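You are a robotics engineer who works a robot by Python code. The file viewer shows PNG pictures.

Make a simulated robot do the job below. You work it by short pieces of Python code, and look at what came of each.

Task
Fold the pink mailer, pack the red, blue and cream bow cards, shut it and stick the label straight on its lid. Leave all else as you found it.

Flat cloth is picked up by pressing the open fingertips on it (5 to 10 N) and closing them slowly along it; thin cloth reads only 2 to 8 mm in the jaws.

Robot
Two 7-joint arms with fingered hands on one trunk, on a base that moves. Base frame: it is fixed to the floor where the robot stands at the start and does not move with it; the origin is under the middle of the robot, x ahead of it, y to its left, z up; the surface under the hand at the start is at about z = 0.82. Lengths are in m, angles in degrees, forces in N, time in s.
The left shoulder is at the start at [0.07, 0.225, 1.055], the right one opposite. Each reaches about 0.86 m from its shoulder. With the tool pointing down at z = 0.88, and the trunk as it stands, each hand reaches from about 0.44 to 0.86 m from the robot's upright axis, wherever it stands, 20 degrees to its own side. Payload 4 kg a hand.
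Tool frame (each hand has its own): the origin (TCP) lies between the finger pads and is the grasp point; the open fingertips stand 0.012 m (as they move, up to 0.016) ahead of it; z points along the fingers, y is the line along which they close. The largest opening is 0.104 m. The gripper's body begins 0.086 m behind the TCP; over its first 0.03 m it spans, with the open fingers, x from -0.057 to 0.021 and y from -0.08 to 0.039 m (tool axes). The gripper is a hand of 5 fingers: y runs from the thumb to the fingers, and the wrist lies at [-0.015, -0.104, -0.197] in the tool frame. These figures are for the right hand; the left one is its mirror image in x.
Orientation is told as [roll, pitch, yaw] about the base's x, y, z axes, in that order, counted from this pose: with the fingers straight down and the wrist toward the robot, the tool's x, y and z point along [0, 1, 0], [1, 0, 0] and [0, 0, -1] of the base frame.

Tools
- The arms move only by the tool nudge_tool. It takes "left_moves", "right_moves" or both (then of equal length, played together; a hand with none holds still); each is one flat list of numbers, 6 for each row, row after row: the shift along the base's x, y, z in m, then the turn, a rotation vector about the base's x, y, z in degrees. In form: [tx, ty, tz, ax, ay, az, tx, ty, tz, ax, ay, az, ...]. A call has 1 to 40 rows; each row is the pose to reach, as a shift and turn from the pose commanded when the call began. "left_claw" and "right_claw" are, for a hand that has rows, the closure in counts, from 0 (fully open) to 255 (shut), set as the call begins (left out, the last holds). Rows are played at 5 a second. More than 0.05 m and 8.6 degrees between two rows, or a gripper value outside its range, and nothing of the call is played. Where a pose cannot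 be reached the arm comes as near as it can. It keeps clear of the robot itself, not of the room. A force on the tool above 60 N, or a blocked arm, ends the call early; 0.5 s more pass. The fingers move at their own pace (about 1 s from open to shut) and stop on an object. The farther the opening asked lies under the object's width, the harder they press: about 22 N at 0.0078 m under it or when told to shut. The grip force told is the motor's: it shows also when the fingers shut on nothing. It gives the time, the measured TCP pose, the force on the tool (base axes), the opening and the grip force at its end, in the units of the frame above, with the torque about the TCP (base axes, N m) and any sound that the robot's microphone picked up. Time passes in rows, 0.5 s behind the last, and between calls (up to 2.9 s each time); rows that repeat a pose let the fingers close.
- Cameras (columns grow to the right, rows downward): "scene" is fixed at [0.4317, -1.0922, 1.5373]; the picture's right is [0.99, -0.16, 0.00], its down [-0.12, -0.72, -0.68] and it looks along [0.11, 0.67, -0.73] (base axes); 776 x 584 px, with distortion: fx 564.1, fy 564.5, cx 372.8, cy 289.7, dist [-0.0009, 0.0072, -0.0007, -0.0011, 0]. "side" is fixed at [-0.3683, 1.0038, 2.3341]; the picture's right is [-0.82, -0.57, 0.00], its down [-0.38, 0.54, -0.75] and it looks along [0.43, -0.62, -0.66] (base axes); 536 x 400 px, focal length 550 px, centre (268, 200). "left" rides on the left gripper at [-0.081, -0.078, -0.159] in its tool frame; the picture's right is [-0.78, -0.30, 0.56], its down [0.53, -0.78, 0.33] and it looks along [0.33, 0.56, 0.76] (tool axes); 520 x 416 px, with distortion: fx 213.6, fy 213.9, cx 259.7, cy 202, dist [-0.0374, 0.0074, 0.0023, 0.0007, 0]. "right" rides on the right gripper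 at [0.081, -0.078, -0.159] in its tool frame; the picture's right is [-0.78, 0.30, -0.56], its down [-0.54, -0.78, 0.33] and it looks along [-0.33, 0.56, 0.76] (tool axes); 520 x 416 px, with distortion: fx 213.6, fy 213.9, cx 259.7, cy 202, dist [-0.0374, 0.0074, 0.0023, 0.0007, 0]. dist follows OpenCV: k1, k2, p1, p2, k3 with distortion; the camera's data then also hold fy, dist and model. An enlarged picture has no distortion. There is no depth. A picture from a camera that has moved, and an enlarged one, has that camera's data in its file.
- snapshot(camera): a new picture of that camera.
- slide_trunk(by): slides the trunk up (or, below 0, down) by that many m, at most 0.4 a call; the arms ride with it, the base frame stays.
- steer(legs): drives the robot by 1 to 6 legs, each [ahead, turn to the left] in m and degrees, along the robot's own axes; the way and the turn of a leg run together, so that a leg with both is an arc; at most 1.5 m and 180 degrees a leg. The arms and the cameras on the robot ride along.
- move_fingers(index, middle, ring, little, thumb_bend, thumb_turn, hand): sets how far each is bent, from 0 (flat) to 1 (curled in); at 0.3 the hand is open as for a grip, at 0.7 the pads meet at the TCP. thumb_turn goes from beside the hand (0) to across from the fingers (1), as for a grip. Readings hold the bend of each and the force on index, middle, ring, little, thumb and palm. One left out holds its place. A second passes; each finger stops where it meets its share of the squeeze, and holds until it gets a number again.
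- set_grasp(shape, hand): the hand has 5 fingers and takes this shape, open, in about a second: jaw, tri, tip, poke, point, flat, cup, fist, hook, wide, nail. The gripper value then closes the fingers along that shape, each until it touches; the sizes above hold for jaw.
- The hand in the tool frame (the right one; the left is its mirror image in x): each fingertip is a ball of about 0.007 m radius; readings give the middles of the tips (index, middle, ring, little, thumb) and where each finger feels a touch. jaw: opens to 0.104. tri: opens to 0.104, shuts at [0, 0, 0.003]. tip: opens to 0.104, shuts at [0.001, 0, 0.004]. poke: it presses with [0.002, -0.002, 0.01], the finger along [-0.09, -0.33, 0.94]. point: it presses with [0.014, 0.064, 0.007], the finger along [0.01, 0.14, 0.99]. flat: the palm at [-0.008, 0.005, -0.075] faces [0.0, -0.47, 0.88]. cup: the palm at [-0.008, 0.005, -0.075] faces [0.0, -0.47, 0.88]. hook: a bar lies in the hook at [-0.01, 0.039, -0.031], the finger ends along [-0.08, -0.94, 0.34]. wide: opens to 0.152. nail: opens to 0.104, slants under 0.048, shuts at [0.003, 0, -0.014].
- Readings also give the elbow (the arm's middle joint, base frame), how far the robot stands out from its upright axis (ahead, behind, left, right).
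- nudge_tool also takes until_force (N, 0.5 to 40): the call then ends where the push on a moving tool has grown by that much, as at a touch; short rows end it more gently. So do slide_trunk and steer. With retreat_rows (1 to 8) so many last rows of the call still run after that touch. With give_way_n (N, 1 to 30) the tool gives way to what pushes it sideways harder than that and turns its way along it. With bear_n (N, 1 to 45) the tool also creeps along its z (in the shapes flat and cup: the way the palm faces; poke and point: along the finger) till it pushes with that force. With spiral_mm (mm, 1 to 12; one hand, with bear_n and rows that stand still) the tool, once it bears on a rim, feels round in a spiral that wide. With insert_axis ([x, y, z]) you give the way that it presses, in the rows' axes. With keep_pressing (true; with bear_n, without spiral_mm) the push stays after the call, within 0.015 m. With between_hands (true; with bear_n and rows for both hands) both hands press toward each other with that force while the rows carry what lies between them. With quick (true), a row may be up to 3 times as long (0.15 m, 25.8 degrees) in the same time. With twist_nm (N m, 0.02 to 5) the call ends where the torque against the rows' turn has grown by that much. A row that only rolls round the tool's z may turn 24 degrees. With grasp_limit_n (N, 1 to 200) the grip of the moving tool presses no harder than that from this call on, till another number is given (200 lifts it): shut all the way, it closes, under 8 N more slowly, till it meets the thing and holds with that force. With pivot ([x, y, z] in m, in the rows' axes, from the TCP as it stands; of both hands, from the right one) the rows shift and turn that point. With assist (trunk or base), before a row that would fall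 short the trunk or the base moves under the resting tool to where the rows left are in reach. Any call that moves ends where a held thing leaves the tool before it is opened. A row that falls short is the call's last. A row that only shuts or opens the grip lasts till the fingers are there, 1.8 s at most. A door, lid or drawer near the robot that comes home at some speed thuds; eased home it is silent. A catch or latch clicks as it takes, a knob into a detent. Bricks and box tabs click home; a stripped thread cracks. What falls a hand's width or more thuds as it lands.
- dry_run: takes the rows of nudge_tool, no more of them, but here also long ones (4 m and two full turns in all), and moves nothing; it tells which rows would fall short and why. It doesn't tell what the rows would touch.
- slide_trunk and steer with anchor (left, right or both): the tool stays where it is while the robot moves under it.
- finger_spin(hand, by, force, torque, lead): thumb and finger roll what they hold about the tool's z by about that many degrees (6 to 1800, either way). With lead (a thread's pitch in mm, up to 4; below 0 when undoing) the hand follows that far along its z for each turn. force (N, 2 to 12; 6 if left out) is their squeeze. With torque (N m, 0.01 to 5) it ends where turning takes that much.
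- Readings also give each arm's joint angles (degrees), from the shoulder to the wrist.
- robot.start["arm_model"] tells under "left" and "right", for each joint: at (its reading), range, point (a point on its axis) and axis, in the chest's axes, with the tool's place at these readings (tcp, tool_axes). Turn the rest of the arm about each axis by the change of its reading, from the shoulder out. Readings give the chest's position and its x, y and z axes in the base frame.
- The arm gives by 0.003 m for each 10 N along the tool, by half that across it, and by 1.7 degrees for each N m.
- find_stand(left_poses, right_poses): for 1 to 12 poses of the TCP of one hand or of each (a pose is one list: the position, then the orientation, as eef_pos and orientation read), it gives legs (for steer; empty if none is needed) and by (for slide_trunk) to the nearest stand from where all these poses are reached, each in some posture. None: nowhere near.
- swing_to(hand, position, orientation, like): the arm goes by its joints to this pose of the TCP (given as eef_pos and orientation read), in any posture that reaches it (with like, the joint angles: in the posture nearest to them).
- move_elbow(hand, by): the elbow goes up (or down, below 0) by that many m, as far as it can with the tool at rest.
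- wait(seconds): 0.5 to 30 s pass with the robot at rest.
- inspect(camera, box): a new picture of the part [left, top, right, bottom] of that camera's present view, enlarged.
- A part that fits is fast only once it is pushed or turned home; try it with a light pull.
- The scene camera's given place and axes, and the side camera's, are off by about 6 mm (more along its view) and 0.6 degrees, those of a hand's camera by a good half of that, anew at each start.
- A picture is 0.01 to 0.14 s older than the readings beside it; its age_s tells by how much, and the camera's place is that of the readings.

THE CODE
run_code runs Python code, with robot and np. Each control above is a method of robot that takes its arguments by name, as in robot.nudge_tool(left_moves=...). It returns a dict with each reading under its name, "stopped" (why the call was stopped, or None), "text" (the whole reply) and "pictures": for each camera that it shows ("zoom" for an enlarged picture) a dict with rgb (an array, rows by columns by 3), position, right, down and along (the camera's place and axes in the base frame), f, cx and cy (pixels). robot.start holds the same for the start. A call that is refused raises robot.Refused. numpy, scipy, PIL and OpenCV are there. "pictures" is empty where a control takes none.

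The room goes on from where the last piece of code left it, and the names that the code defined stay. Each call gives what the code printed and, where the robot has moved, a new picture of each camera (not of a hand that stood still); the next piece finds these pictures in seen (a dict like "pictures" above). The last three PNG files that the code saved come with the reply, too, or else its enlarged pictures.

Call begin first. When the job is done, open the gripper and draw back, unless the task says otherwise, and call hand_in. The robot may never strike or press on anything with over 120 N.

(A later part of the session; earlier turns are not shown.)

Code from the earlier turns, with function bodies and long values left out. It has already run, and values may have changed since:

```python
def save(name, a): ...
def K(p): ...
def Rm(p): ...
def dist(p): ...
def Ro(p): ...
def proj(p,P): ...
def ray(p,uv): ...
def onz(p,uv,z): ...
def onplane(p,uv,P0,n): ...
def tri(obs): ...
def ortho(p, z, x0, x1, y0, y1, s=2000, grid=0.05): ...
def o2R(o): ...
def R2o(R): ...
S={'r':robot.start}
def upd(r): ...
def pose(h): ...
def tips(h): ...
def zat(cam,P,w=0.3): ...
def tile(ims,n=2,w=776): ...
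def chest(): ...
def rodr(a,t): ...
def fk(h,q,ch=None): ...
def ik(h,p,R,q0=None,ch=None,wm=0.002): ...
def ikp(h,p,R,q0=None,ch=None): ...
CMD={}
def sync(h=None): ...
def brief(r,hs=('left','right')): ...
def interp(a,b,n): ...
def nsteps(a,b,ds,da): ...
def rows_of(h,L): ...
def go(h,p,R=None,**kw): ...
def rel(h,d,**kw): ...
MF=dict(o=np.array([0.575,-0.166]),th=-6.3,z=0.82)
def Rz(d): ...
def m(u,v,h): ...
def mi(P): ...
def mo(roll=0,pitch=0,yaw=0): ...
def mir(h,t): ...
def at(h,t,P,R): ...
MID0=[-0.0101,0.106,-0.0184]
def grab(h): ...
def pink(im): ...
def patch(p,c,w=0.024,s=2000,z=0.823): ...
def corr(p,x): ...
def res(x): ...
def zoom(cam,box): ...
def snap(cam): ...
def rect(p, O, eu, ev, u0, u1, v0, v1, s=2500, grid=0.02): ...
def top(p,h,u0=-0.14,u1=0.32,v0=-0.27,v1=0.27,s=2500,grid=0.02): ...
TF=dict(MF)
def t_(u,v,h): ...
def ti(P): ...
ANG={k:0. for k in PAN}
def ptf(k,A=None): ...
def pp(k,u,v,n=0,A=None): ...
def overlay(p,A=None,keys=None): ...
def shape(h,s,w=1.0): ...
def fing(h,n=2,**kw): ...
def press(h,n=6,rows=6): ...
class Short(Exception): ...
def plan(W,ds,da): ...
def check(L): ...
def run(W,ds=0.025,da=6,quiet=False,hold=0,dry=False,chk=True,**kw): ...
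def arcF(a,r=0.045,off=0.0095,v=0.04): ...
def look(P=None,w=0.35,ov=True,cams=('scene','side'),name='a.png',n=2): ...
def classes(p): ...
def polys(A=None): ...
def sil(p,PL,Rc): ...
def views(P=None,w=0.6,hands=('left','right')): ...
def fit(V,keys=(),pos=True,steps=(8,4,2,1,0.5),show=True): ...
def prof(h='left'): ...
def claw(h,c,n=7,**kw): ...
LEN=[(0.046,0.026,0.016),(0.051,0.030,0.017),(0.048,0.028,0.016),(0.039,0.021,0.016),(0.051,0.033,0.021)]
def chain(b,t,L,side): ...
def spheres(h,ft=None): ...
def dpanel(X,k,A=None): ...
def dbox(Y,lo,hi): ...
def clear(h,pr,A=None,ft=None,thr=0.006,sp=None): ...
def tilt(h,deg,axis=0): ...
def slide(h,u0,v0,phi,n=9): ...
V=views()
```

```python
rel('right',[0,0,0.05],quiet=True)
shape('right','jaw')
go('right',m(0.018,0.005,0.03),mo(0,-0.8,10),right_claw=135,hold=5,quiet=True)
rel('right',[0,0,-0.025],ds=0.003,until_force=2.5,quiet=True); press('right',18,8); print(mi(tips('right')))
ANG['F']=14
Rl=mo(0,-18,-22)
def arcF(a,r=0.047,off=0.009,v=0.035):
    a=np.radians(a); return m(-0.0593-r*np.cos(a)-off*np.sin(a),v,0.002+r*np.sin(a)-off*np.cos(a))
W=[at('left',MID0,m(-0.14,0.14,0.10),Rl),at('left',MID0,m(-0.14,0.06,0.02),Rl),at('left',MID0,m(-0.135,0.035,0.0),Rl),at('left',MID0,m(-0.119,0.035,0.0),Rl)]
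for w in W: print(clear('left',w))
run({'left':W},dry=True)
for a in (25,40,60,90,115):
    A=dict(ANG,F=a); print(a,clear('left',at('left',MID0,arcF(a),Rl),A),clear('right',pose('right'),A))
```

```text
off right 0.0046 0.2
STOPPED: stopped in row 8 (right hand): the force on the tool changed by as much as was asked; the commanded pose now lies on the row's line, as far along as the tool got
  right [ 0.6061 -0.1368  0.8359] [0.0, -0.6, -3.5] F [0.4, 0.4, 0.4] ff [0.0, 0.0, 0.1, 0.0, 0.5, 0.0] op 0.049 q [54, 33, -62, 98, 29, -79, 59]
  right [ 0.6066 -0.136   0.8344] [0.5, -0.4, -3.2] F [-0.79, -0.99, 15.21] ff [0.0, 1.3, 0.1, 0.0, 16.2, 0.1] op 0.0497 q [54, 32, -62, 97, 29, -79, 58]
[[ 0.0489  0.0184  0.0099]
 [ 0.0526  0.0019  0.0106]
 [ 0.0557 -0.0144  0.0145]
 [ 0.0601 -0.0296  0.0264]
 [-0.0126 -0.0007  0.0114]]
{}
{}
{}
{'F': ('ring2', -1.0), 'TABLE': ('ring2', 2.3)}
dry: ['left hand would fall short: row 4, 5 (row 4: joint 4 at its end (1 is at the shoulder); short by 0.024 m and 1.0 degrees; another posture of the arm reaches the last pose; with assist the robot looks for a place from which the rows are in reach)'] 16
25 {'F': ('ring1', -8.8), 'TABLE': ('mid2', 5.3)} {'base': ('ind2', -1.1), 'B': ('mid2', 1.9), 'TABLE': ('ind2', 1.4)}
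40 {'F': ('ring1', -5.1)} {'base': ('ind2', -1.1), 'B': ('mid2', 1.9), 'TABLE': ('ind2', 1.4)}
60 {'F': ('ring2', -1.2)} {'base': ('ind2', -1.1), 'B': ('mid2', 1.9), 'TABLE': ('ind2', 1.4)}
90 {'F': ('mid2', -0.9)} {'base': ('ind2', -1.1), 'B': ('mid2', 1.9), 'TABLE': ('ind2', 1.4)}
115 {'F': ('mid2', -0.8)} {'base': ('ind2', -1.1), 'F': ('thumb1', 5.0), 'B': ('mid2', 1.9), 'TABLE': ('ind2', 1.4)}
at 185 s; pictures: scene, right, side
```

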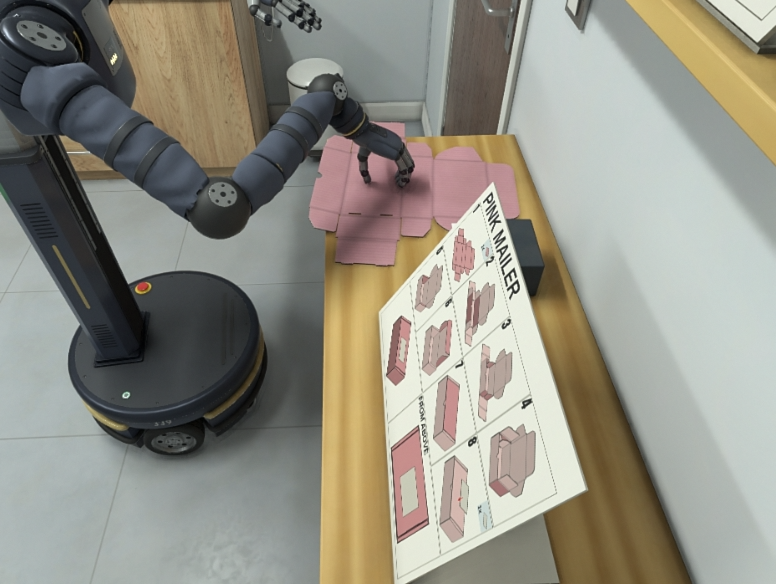

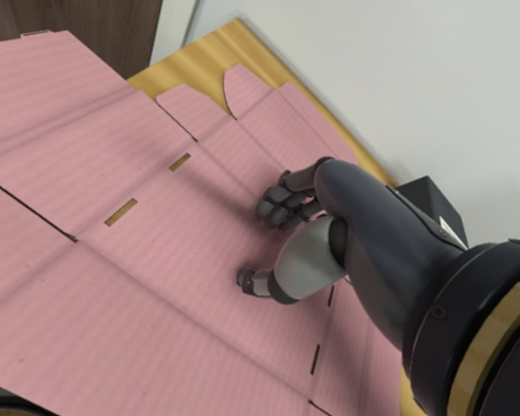

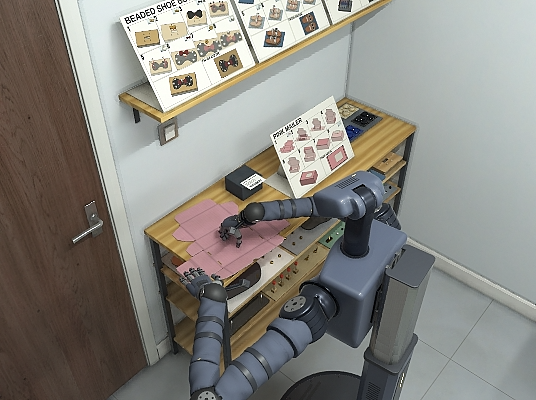

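```python
LEN[2]=(0.047,0.026,0.0155); LEN[1]=(0.051,0.030,0.0165); LEN[0]=(0.045,0.026,0.0155)
print(mi(tips('left'))[1], S['r']['left_joint angles'])
W=[at('left',MID0,m(-0.09,0.2,0.08),mo(0,-12,-25)),at('left',MID0,m(-0.12,0.08,0.05),Rl),at('left',MID0,m(-0.14,0.05,0.025),Rl),at('left',MID0,m(-0.138,0.035,0.0),Rl),at('left',MID0,m(-0.120,0.035,0.0),Rl)]
for w in W: print(clear('left',w))
run({'left':W},ds=0.02)
W=[at('left',MID0,m(-0.119,0.035,0.012),Rl)]+[at('left',MID0,arcF(a),Rl) for a in (35,45,55,65,75,85,90)]
run({'left':W},ds=0.006,hold=3); brief(S['r'],['right']); print(mi(tips('left')))
ANG['F']=88
V=views(); fit(V,['F'])
```

```text
[-0.1469  0.2895  0.1965] [57.6, 82.8, -55.4, 141.1, 65.2, -53.3, 34.4]
{}
{}
{}
{}
{'F': ('ring2', 3.2), 'TABLE': ('ring2', 3.3)}
  left [ 0.3945 -0.0294  0.7686] [0.0, -18.4, -35.6] F [0.4, 0.5, -0.5] ff [0.0, 0.0, 0.0, 0.0, 0.1, 0.1] op 0.0506 q [26, 31, -74, 123, -7, -60, 52]
  left [ 0.4452 -0.0402  0.8189] [0.1, -18.2, -35.8] F [-4.29, 1.14, -2.62] ff [0.0, 3.8, 0.3, 0.1, 0.1, 0.0] op 0.0506 q [36, 28, -70, 121, 6, -63, 48]
  right [ 0.6056 -0.1361  0.8336] [0.3, -0.6, -3.6] F [1.95, -1.23, 18.41] ff [0.1, 0.6, 0.1, 0.1, 16.6, 0.0] op 0.0496 q [54, 32, -62, 97, 29, -79, 59]
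[[-0.0872  0.0201  0.0506]
 [-0.0715  0.0353  0.0461]
 [-0.0715  0.0605  0.05  ]
 [-0.083   0.0887  0.0572]
 [-0.1521  0.0156  0.0587]]
pose [ 0.5905 -0.136 ] -14.7 table uv [0.0153 0.0342] {'F': 84}
at 195 s; pictures: scene, left, side, a.png
```

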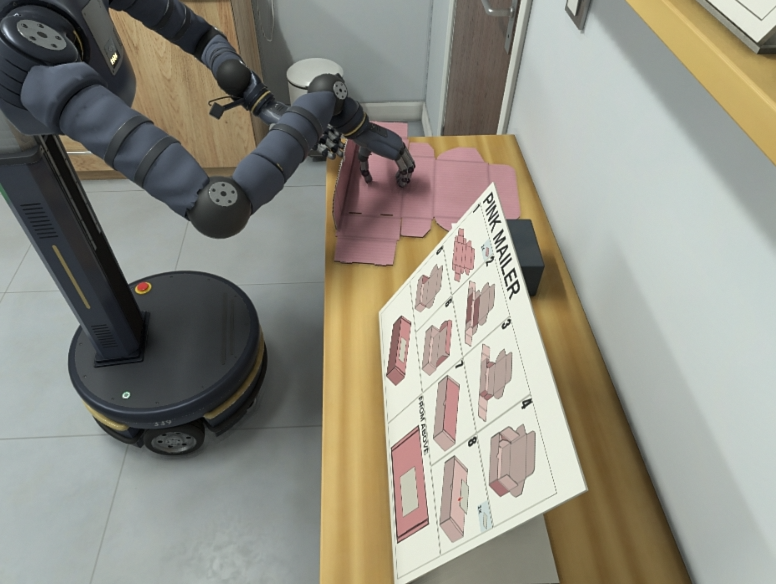

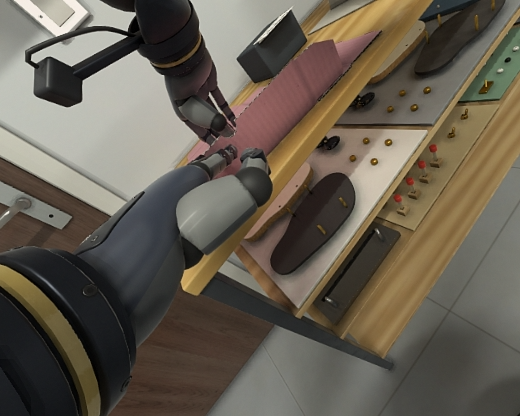

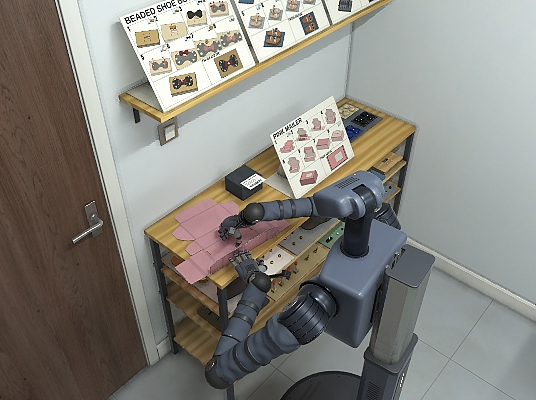

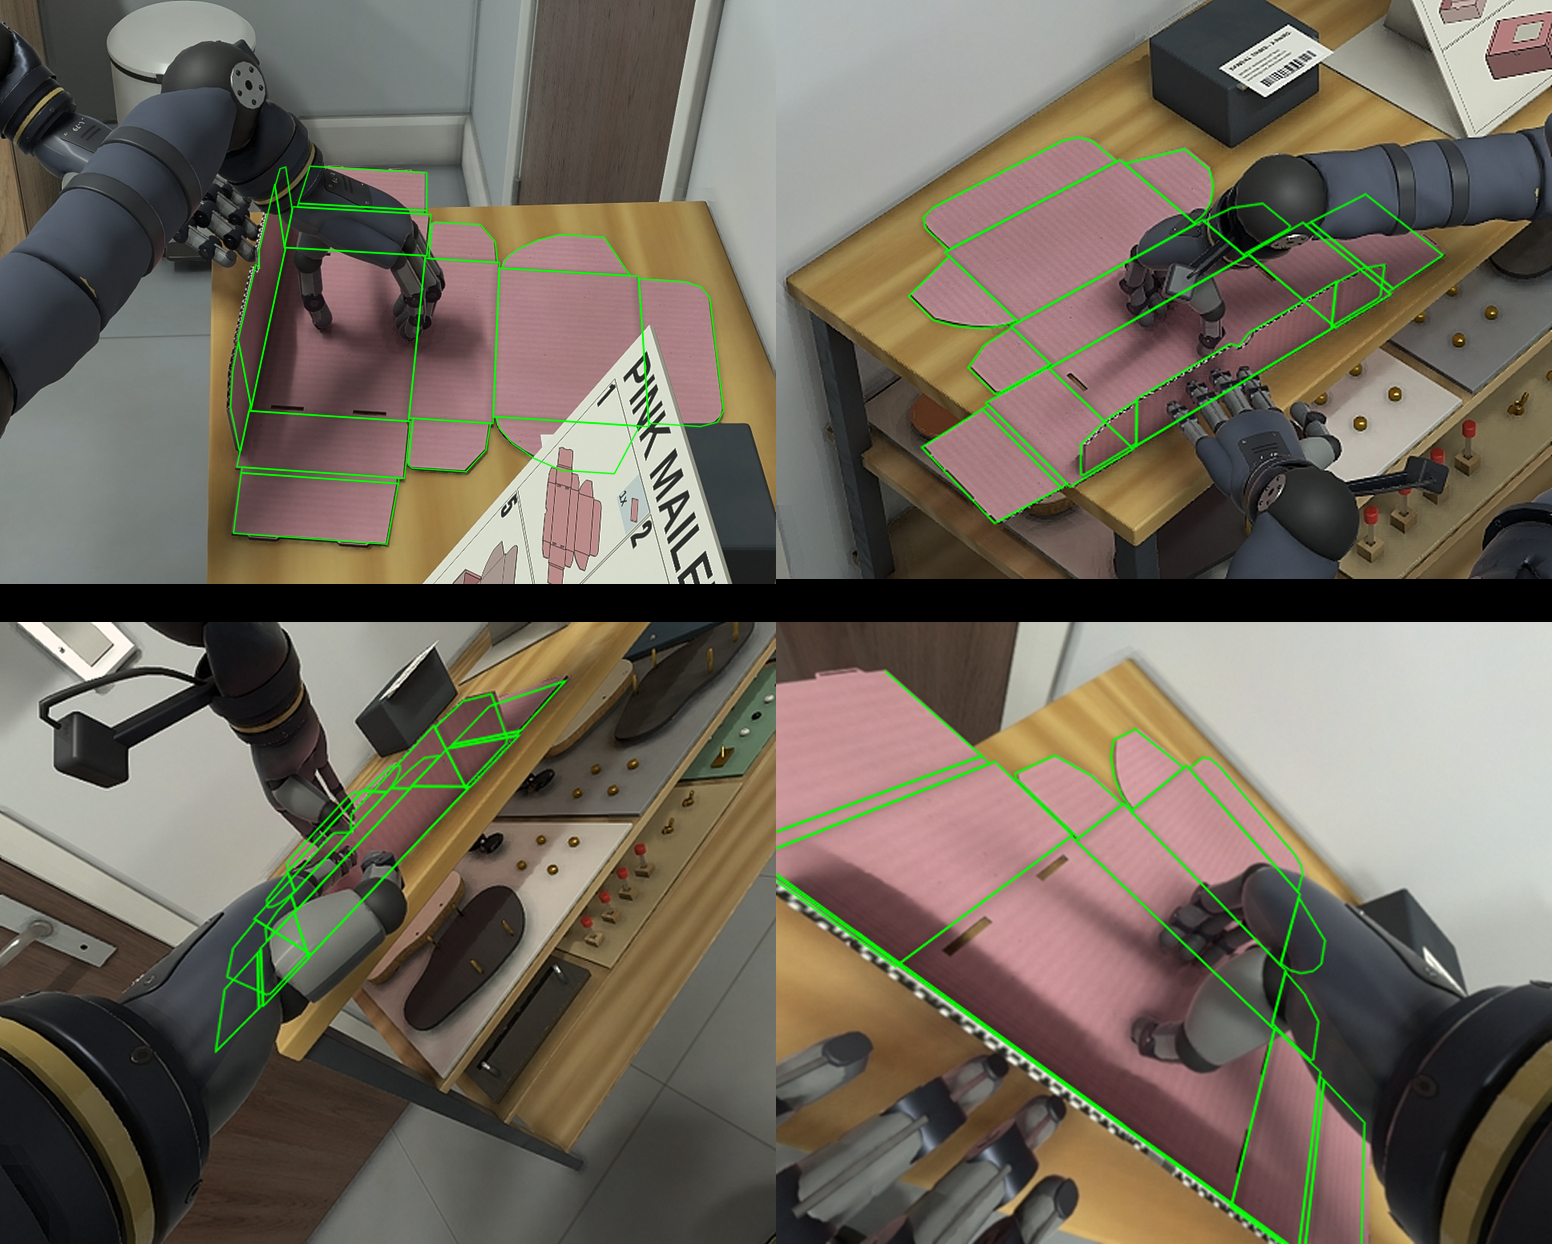

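```python
for a in (105,110,115): print(a,clear('right',pose('right'),dict(ANG,F=a),thr=0.008).get('F'))
W=[at('left',MID0,arcF(a,r=0.050,off=0.008,v=0.028),Rl) for a in (92,100,106,112,116)]
run({'left':W},ds=0.004,hold=5); brief(S['r'],['right']); print(mi(tips('left')))
ANG['F']=110
V=views(); fit(V,['F']); im1=[overlay(V[0]),overlay(V[3])]
W=[at('left',MID0,m(-0.075,0.028,0.052),Rl),at('left',MID0,m(-0.10,0.028,0.055),Rl)]
run({'left':W},ds=0.006,hold=5)
ANG['F']=85
V=views(); fit(V,['F']); save('a.png',tile(im1+[overlay(V[0]),overlay(V[3])]))
```

```text
105 None
110 ('thumb0', 6.0)
115 ('thumb1', 1.9)
  left [ 0.4697 -0.0508  0.8197] [0.0, -18.7, -35.8] F [-4.32, 1.71, -0.84] ff [0.0, 5.4, 0.1, 0.1, 0.0, 0.0] op 0.0499 q [38, 25, -69, 116, 8, -61, 46]
  right [ 0.6078 -0.1355  0.8343] [0.4, -0.8, -3.7] F [4.17, -0.78, 17.51] ff [0.1, 0.1, 0.0, 0.0, 17.8, 0.0] op 0.05 q [54, 32, -62, 97, 29, -79, 59]
[[-0.0651  0.012   0.0521]
 [-0.0497  0.0275  0.0477]
 [-0.0492  0.0513  0.0494]
 [-0.0624  0.0807  0.0584]
 [-0.1299  0.0062  0.0586]]
pose [ 0.5895 -0.137 ] -14.7 table uv [0.0144 0.0331] {'F': 118}
  left [ 0.4178 -0.037   0.8259] [-0.3, -18.2, -35.7] F [0.17, 0.06, 0.02] ff [0.0, 0.0, 0.0, 0.1, 0.0, 0.1] op 0.0511 q [34, 28, -71, 126, 3, -67, 49]
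pose [ 0.5905 -0.137 ] -14.9 table uv [0.0154 0.0332] {'F': 78}
at 202 s; pictures: scene, left, side, a.png
```

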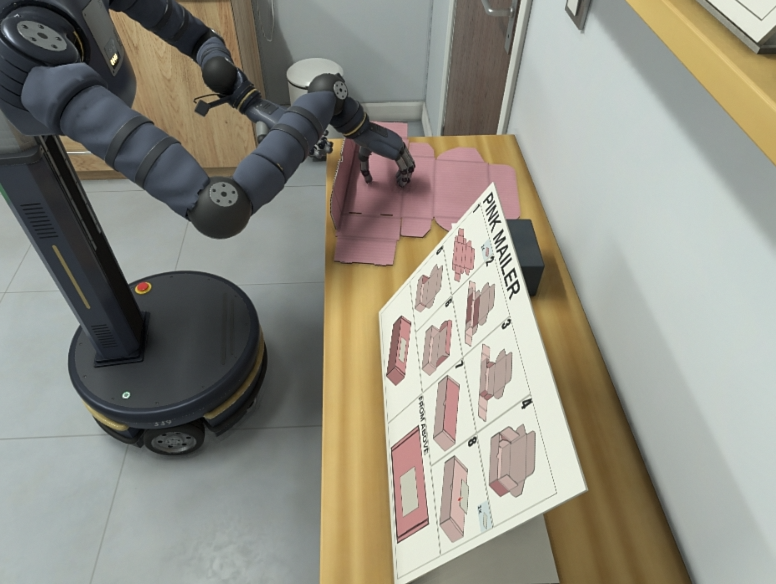

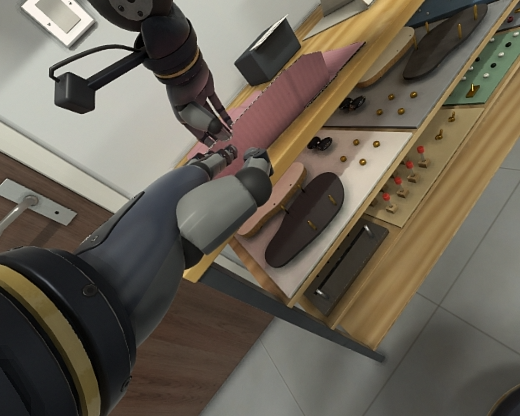

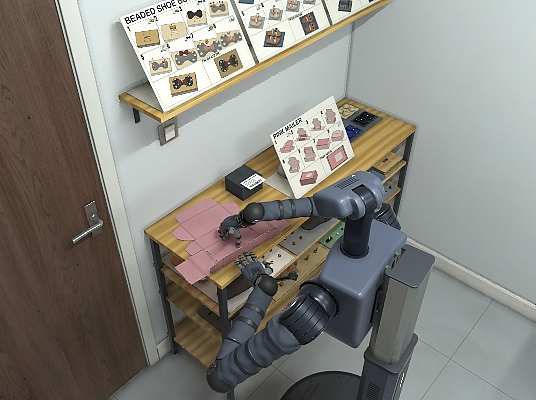

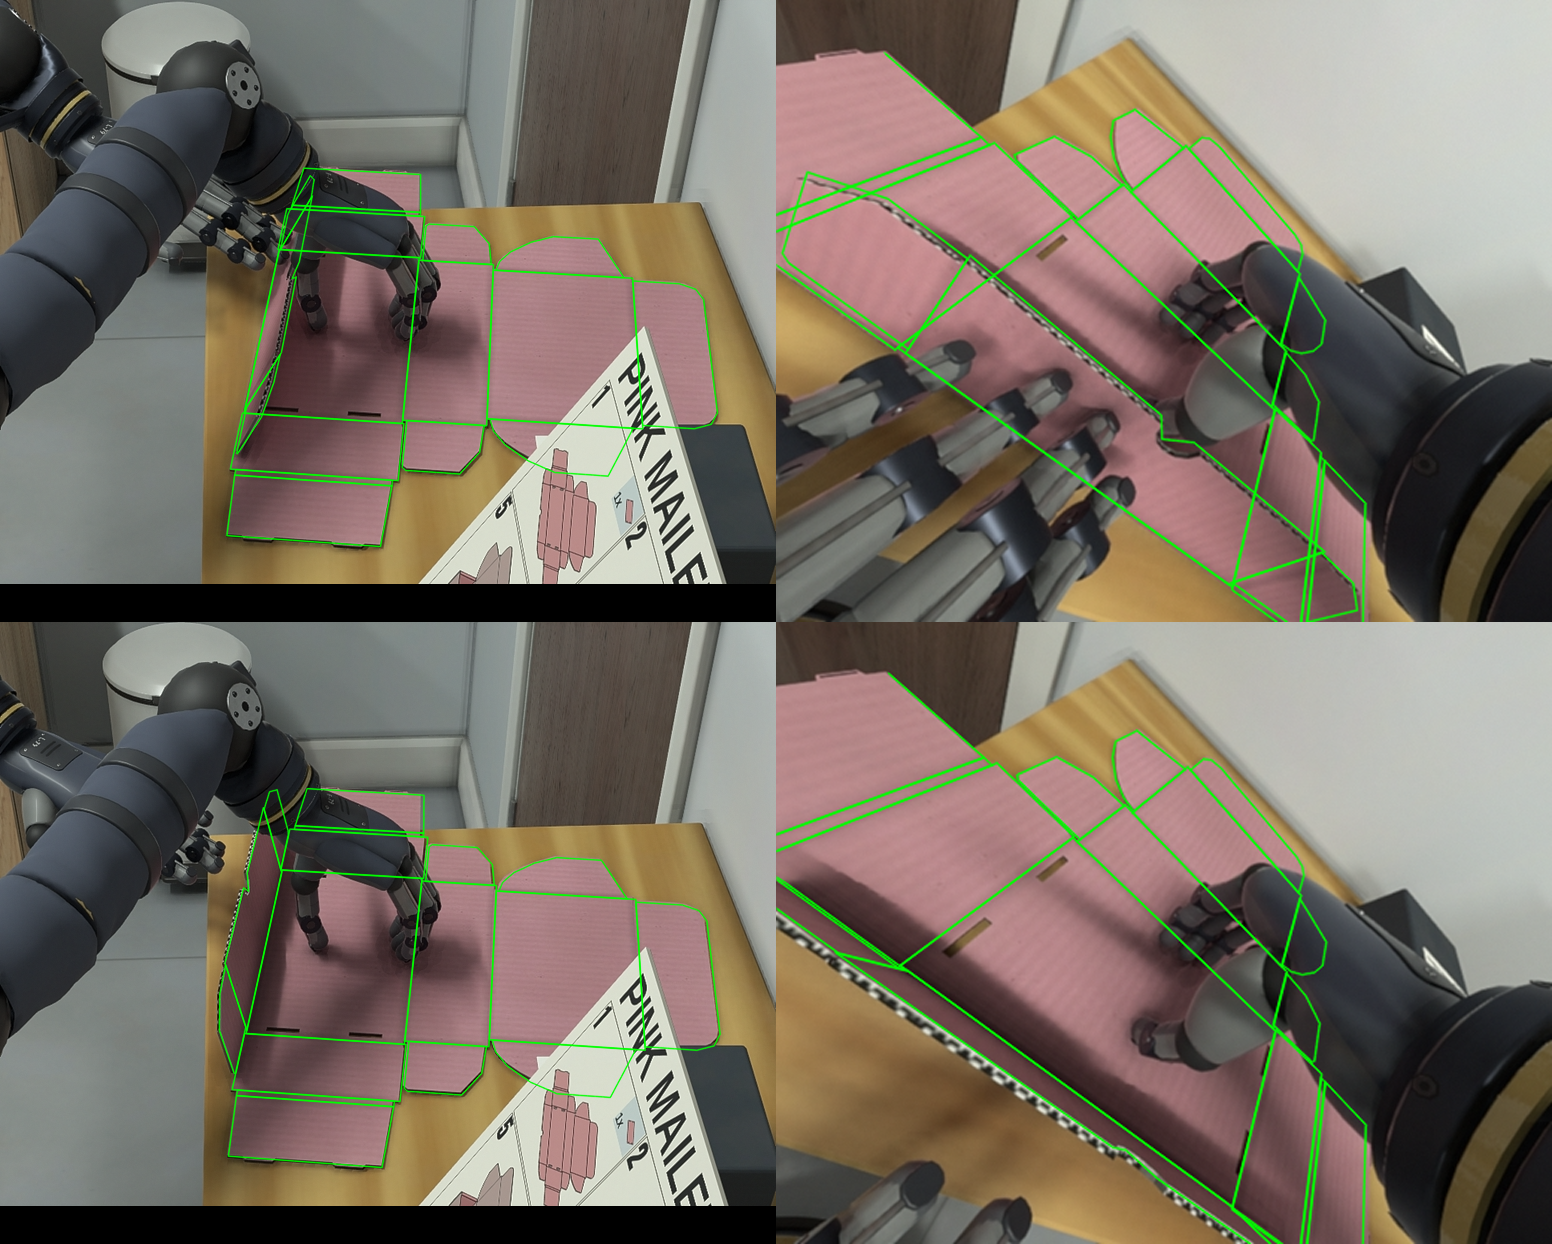

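```python
rel('right',[0,0,0.012],quiet=True)
go('right',m(0.043,0.012,0.022),mo(0,-0.8,10),quiet=True)
rel('right',[0,0,-0.02],ds=0.003,until_force=2.5,quiet=True); press('right',18,8); print(mi(tips('right')))
print(clear('right',pose('right'),dict(ANG,F=135),thr=0.008).get('F'))
def foldF(a):
    W=[at('left',MID0,arcF(x,r=0.050,off=0.008,v=0.028),Rl) for x in list(range(76,int(a),8))+[a]]
    run({'left':W},ds=0.005,hold=6); brief(S['r'],['right']); 
    ANG['F']=a
    V=views(); fit(V,['F']); im1=[overlay(V[0]),overlay(V[3])]
    W=[at('left',MID0,arcF(x,r=0.050,off=0.008,v=0.028),Rl) for x in (115,100,85)]+[at('left',MID0,m(-0.09,0.028,0.055),Rl)]
    run({'left':W},ds=0.008,hold=5)
    ANG['F']=88
    V=views(); fit(V,['F']); save('a.png',tile(im1+[overlay(V[0]),overlay(V[3])]))
foldF(133)
```

```text
off right 0.0115 0.7
  off right 0.009 0.3
STOPPED: stopped in row 1 (right hand): the force on the tool changed by as much as was asked; the commanded pose now lies on the row's line, as far along as the tool got
  right [ 0.6347 -0.1353  0.835 ] [-0.3, -0.9, -5.0] F [1.6, -0.6, 2.3] ff [0.0, 0.0, 0.0, 0.0, 3.0, 0.0] op 0.051 q [55, 29, -61, 90, 28, -78, 57]
  right [ 0.6321 -0.1359  0.8356] [-0.2, -0.5, -5.1] F [-0.06, -0.81, 15.67] ff [0.1, 0.0, 0.1, 0.0, 18.0, 0.1] op 0.0507 q [55, 29, -61, 90, 28, -78, 57]
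[[ 0.0707  0.0232  0.0124]
 [ 0.0731  0.0065  0.0129]
 [ 0.0762 -0.0091  0.0161]
 [ 0.0804 -0.0242  0.0281]
 [ 0.007   0.0041  0.0124]]
('thumb1', 7.4)
  left [ 0.4837 -0.056   0.8158] [0.0, -18.8, -35.6] F [-4.32, 1.48, 0.54] ff [0.1, 4.3, 0.0, 0.1, 0.1, 0.1] op 0.0502 q [39, 24, -69, 113, 9, -59, 46]
  right [ 0.6319 -0.1363  0.8354] [-0.3, -0.7, -5.1] F [-2.66, -1.92, 17.62] ff [0.0, 0.0, 0.1, 0.1, 17.9, 0.1] op 0.0497 q [55, 29, -61, 90, 28, -78, 57]
pose [ 0.59   -0.1375] -14.9 table uv [0.015  0.0327] {'F': 130}
  left [ 0.4275 -0.0393  0.8246] [-0.1, -18.2, -35.5] F [-0.16, 0.09, -0.07] ff [0.0, 0.0, 0.0, 0.1, 0.1, 0.0] op 0.0508 q [35, 28, -70, 124, 4, -66, 48]
pose [ 0.5905 -0.137 ] -15.1 table uv [0.0154 0.0332] {'F': 92}
at 215 s; pictures: scene, right, left, side, a.png
```

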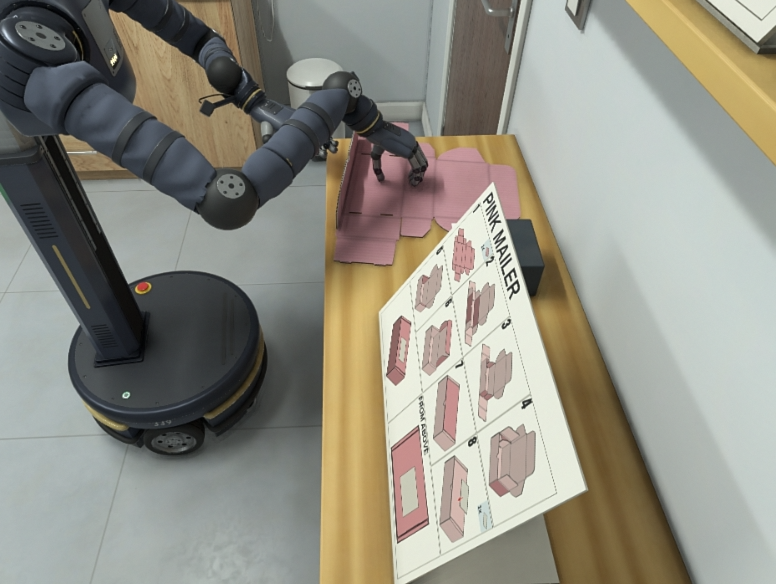

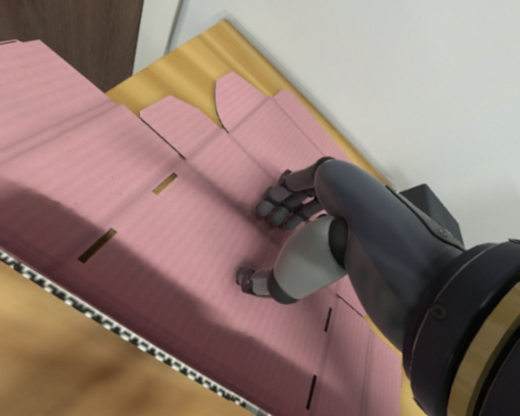

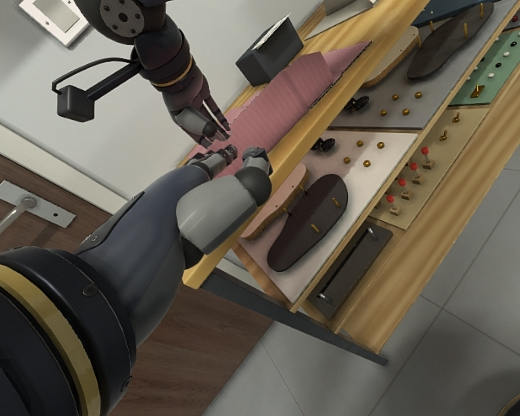

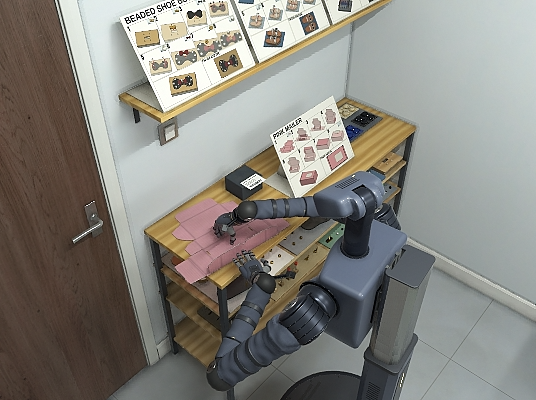

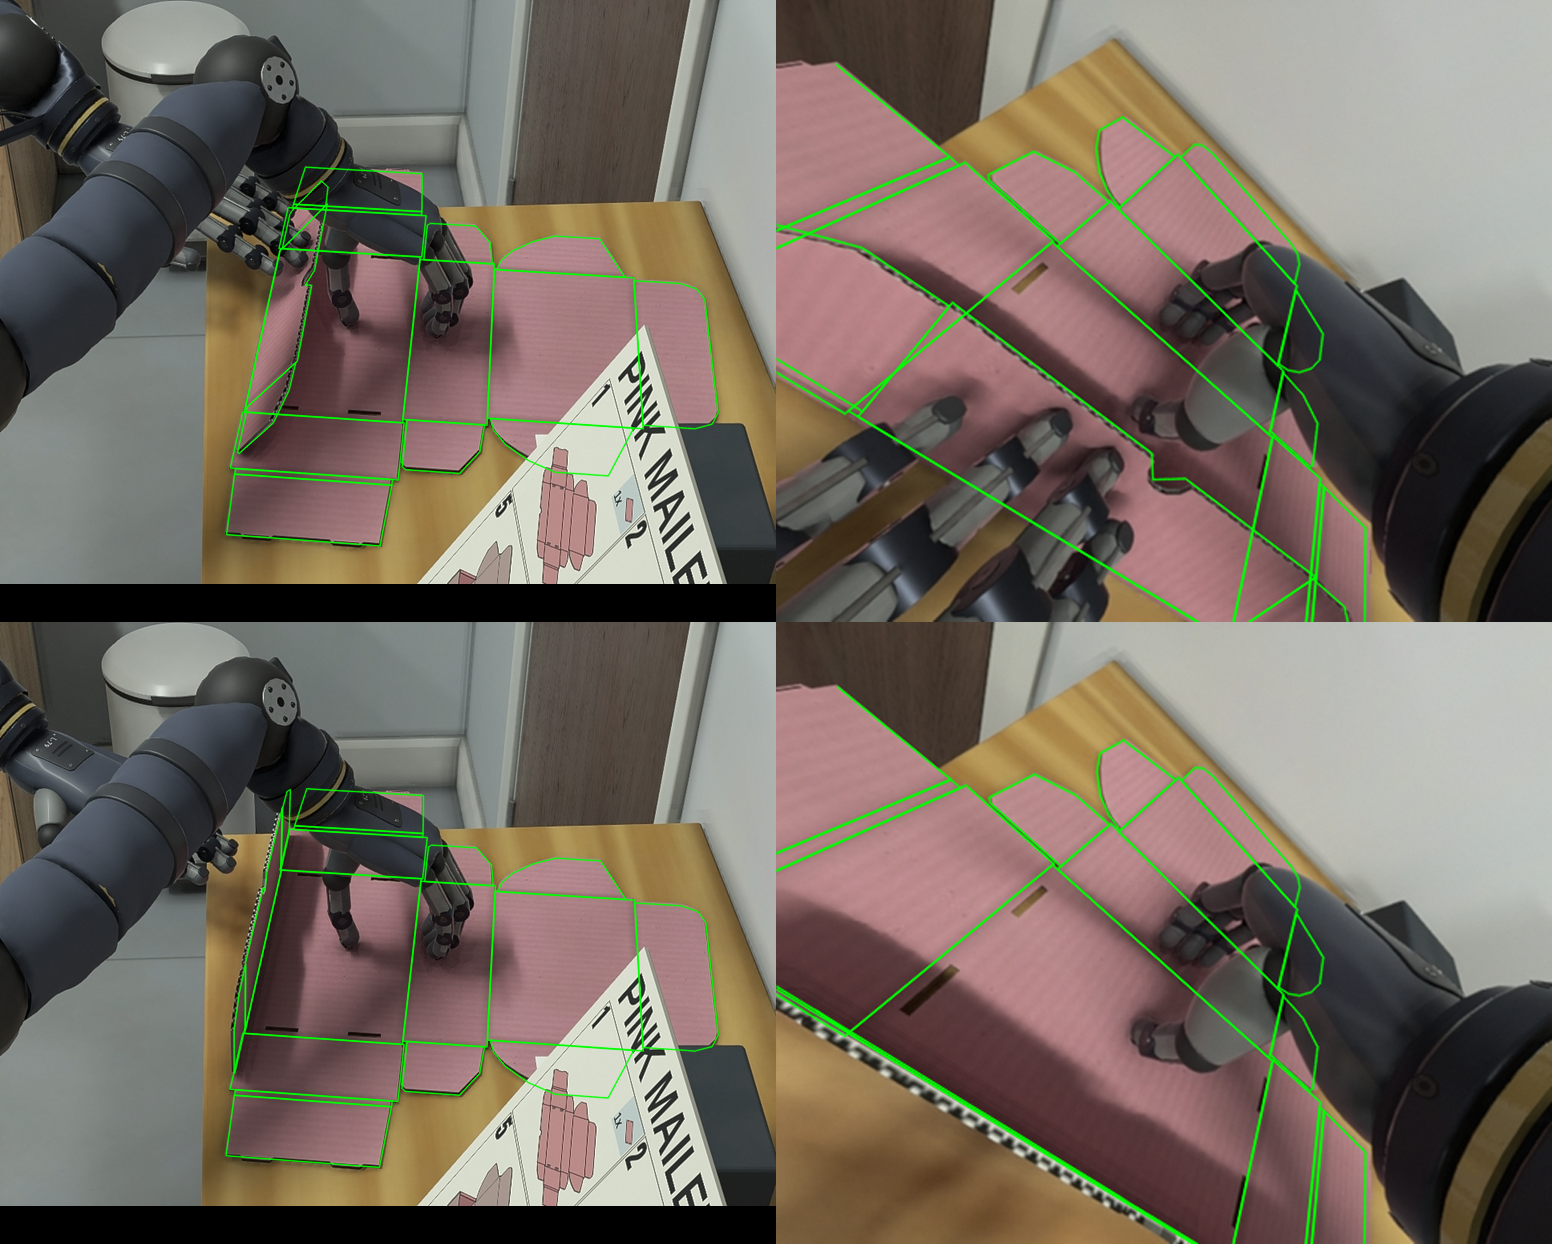

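```python
def unpress(h,dz=0.04):
    sync(h); p,R=CMD[h]
    r=upd(robot.nudge_tool(**{h+'_moves':[0,0,0.01,0,0,0, 0,0,0.025,0,0,0]+sum([[0,0,float(z),0,0,0] for z in list(np.arange(0.045,dz+0.012,0.025))+[max(dz+0.012,0.03)]*2],[])})); sync(h)
ANG['F']=91
run({'left':[(CMD['left'][0]+[-0.02,0.06,0.04],None),([0.42,0.2,0.95],o2R([0,-10,-35]))]},quiet=True)
unpress('right',0.09)
go('right',m(-0.059,0.005,0.10),mo(0,0,0),quiet=True,right_claw=150)
go('right',m(-0.059,0.005,0.036),mo(0,0,0),ds=0.012,hold=2)
r=claw('right',255,n=10,grasp_limit_n=12); brief(r,['right']); print(mi(tips('right')), r['right_grasp_force'])
V=views(); fit(V,['F'])
```

```text
right [ 0.5359 -0.1181  0.8574] [-0.2, 0.2, -14.9] F [-0.01, 0.09, 0.01] ff [0.0, 0.0, 0.0, 0.0, 0.1, 0.1] op 0.0441 q [52, 31, -62, 112, 24, -99, 75]
  right [ 0.5359 -0.1179  0.8574] [-0.2, 0.2, -14.9] F [0.08, 0.1, 0.18] ff [6.6, 1.0, 2.7, 0.0, 10.2, 0.0] op 0.002 q [52, 31, -62, 112, 24, -99, 75]
[[-0.0532  0.0109  0.033 ]
 [-0.0538 -0.0067  0.0351]
 [-0.0551 -0.0238  0.0373]
 [-0.0555 -0.0385  0.049 ]
 [-0.0683  0.0045  0.0361]] 11.9
pose [ 0.5895 -0.141 ] -18.7 table uv [0.0149 0.0292] {'F': 87}
at 229 s; pictures: scene, right, left, side, a.png
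```

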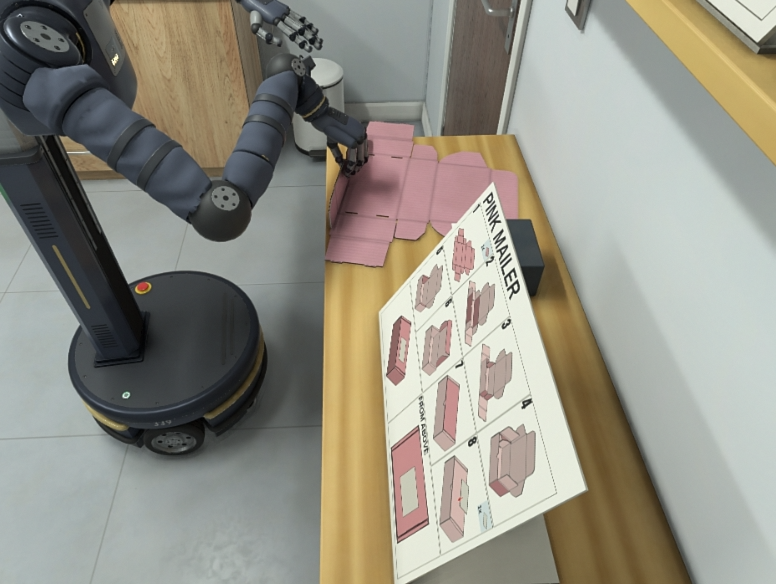

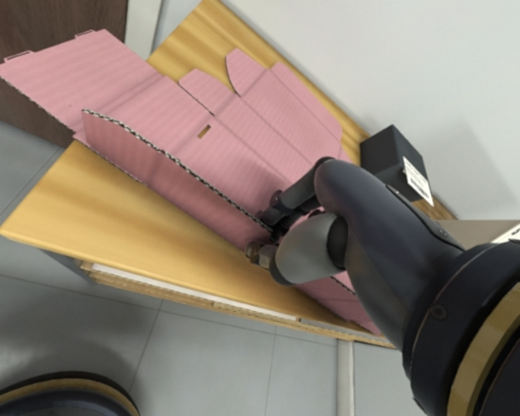

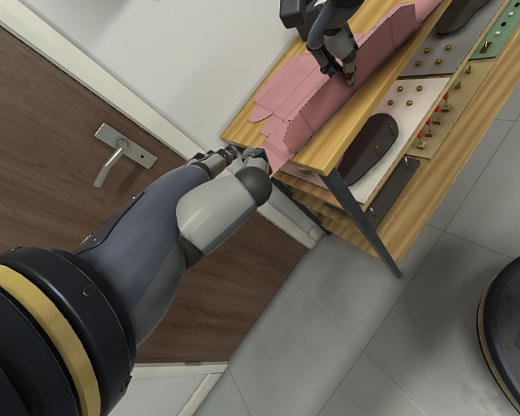

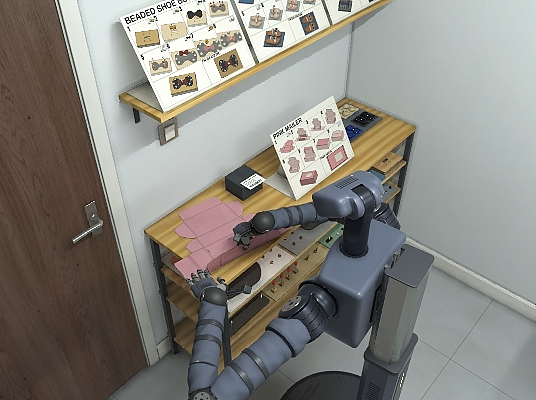

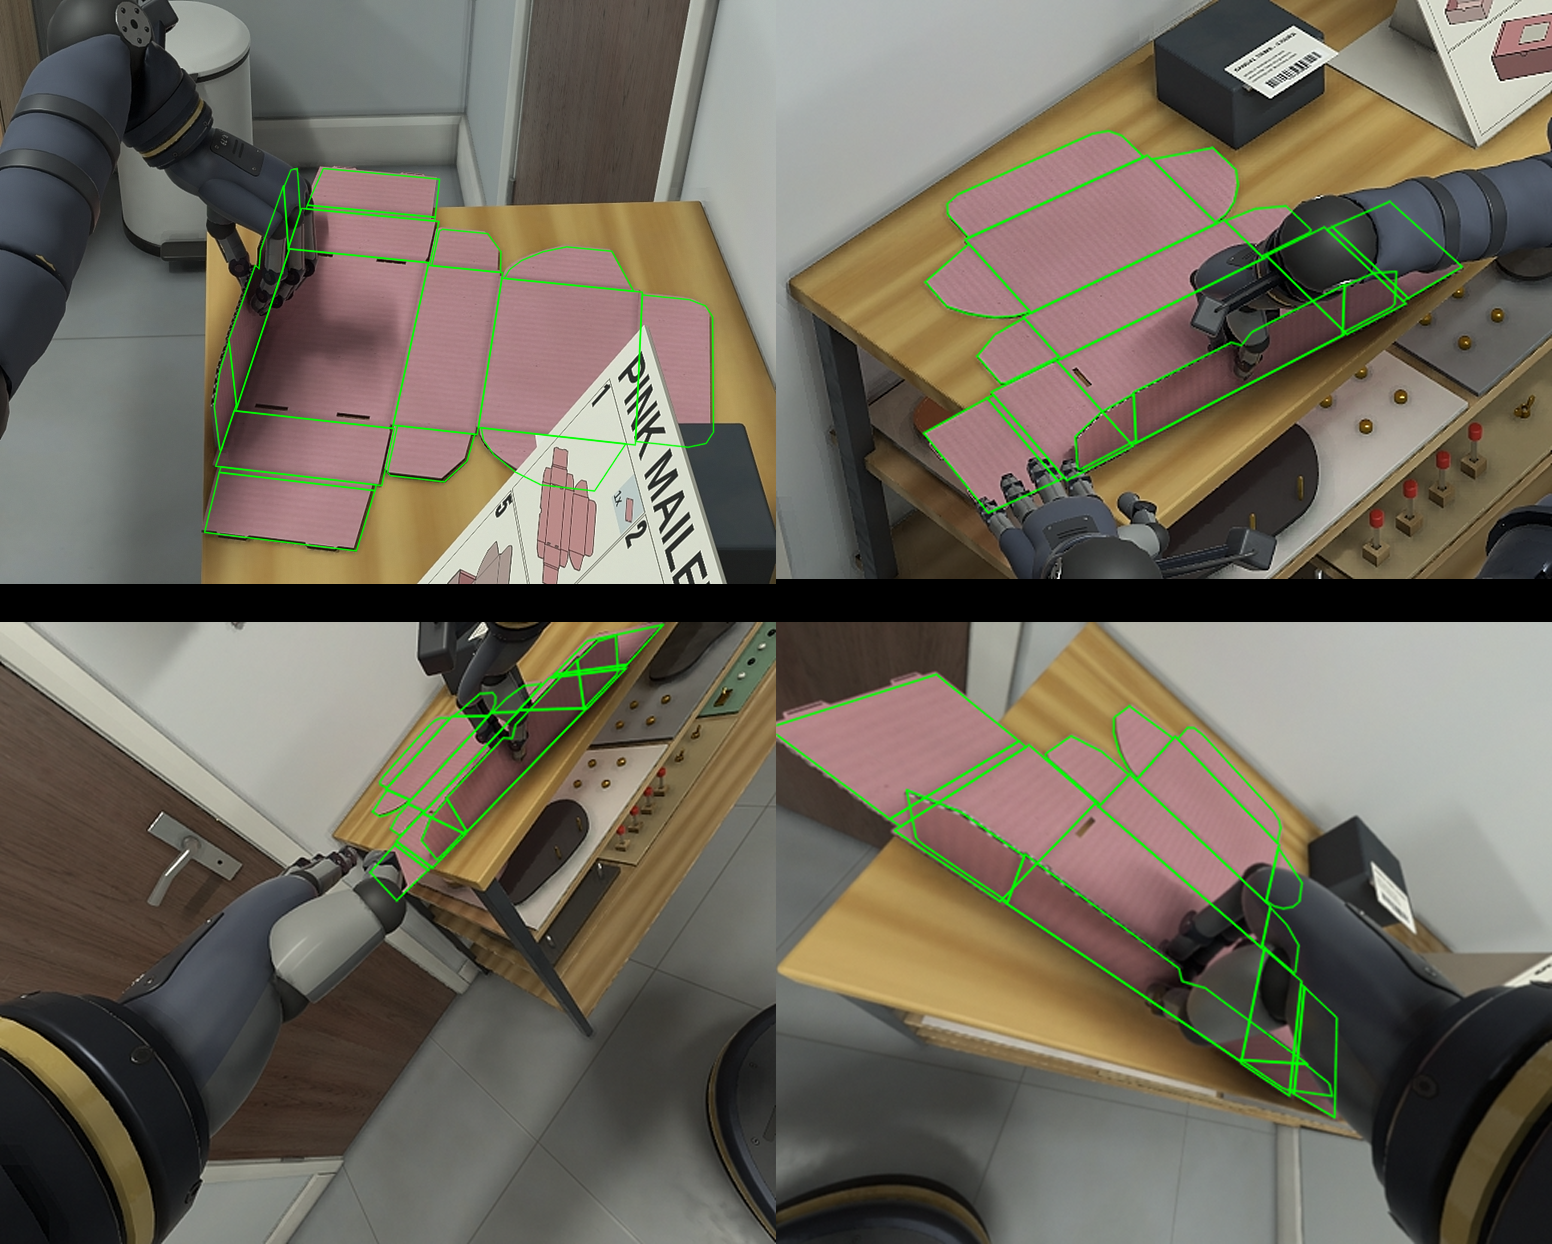

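```python
def carry(h,u0,v0,phi,**kw):
    p,R=CMD[h]; c0=m(0,0,0); c1=t_(u0,v0,0); dth=TF['th']+phi-MF['th']; W=[]
    for k in np.linspace(0,1,7)[1:]:
        Rk=Rz(dth*k); W.append((c0+(c1-c0)*k+Rk@(p-c0),Rk@R))
    r=run({h:W},ds=0.008,da=2.5,hold=2,**kw)
    MF['o']=c1[:2]; MF['th']+=dth
carry('right',0.015,0.06,0)
carry('right',0.015,0.06,40)
V=views(); fit(V,['F'])
```

```text
right [ 0.534  -0.099   0.8563] [-0.1, 0.1, -2.6] F [0.25, -0.59, 2.01] ff [8.9, 1.2, 0.0, 0.0, 9.5, 0.0] op 0.0 q [53, 32, -64, 112, 27, -91, 67]
  right [ 0.5413 -0.1375  0.8569] [-0.3, 0.1, 37.2] F [0.08, -0.05, 0.18] ff [7.0, 2.5, 0.7, 0.0, 9.9, 0.0] op 0.0006 q [54, 46, -62, 108, 56, -63, 19]
pose [ 0.593  -0.1158] 27.5 table uv [0.0156 0.0545] {'F': 95}
at 235 s; pictures: scene, right, side, a.png
```

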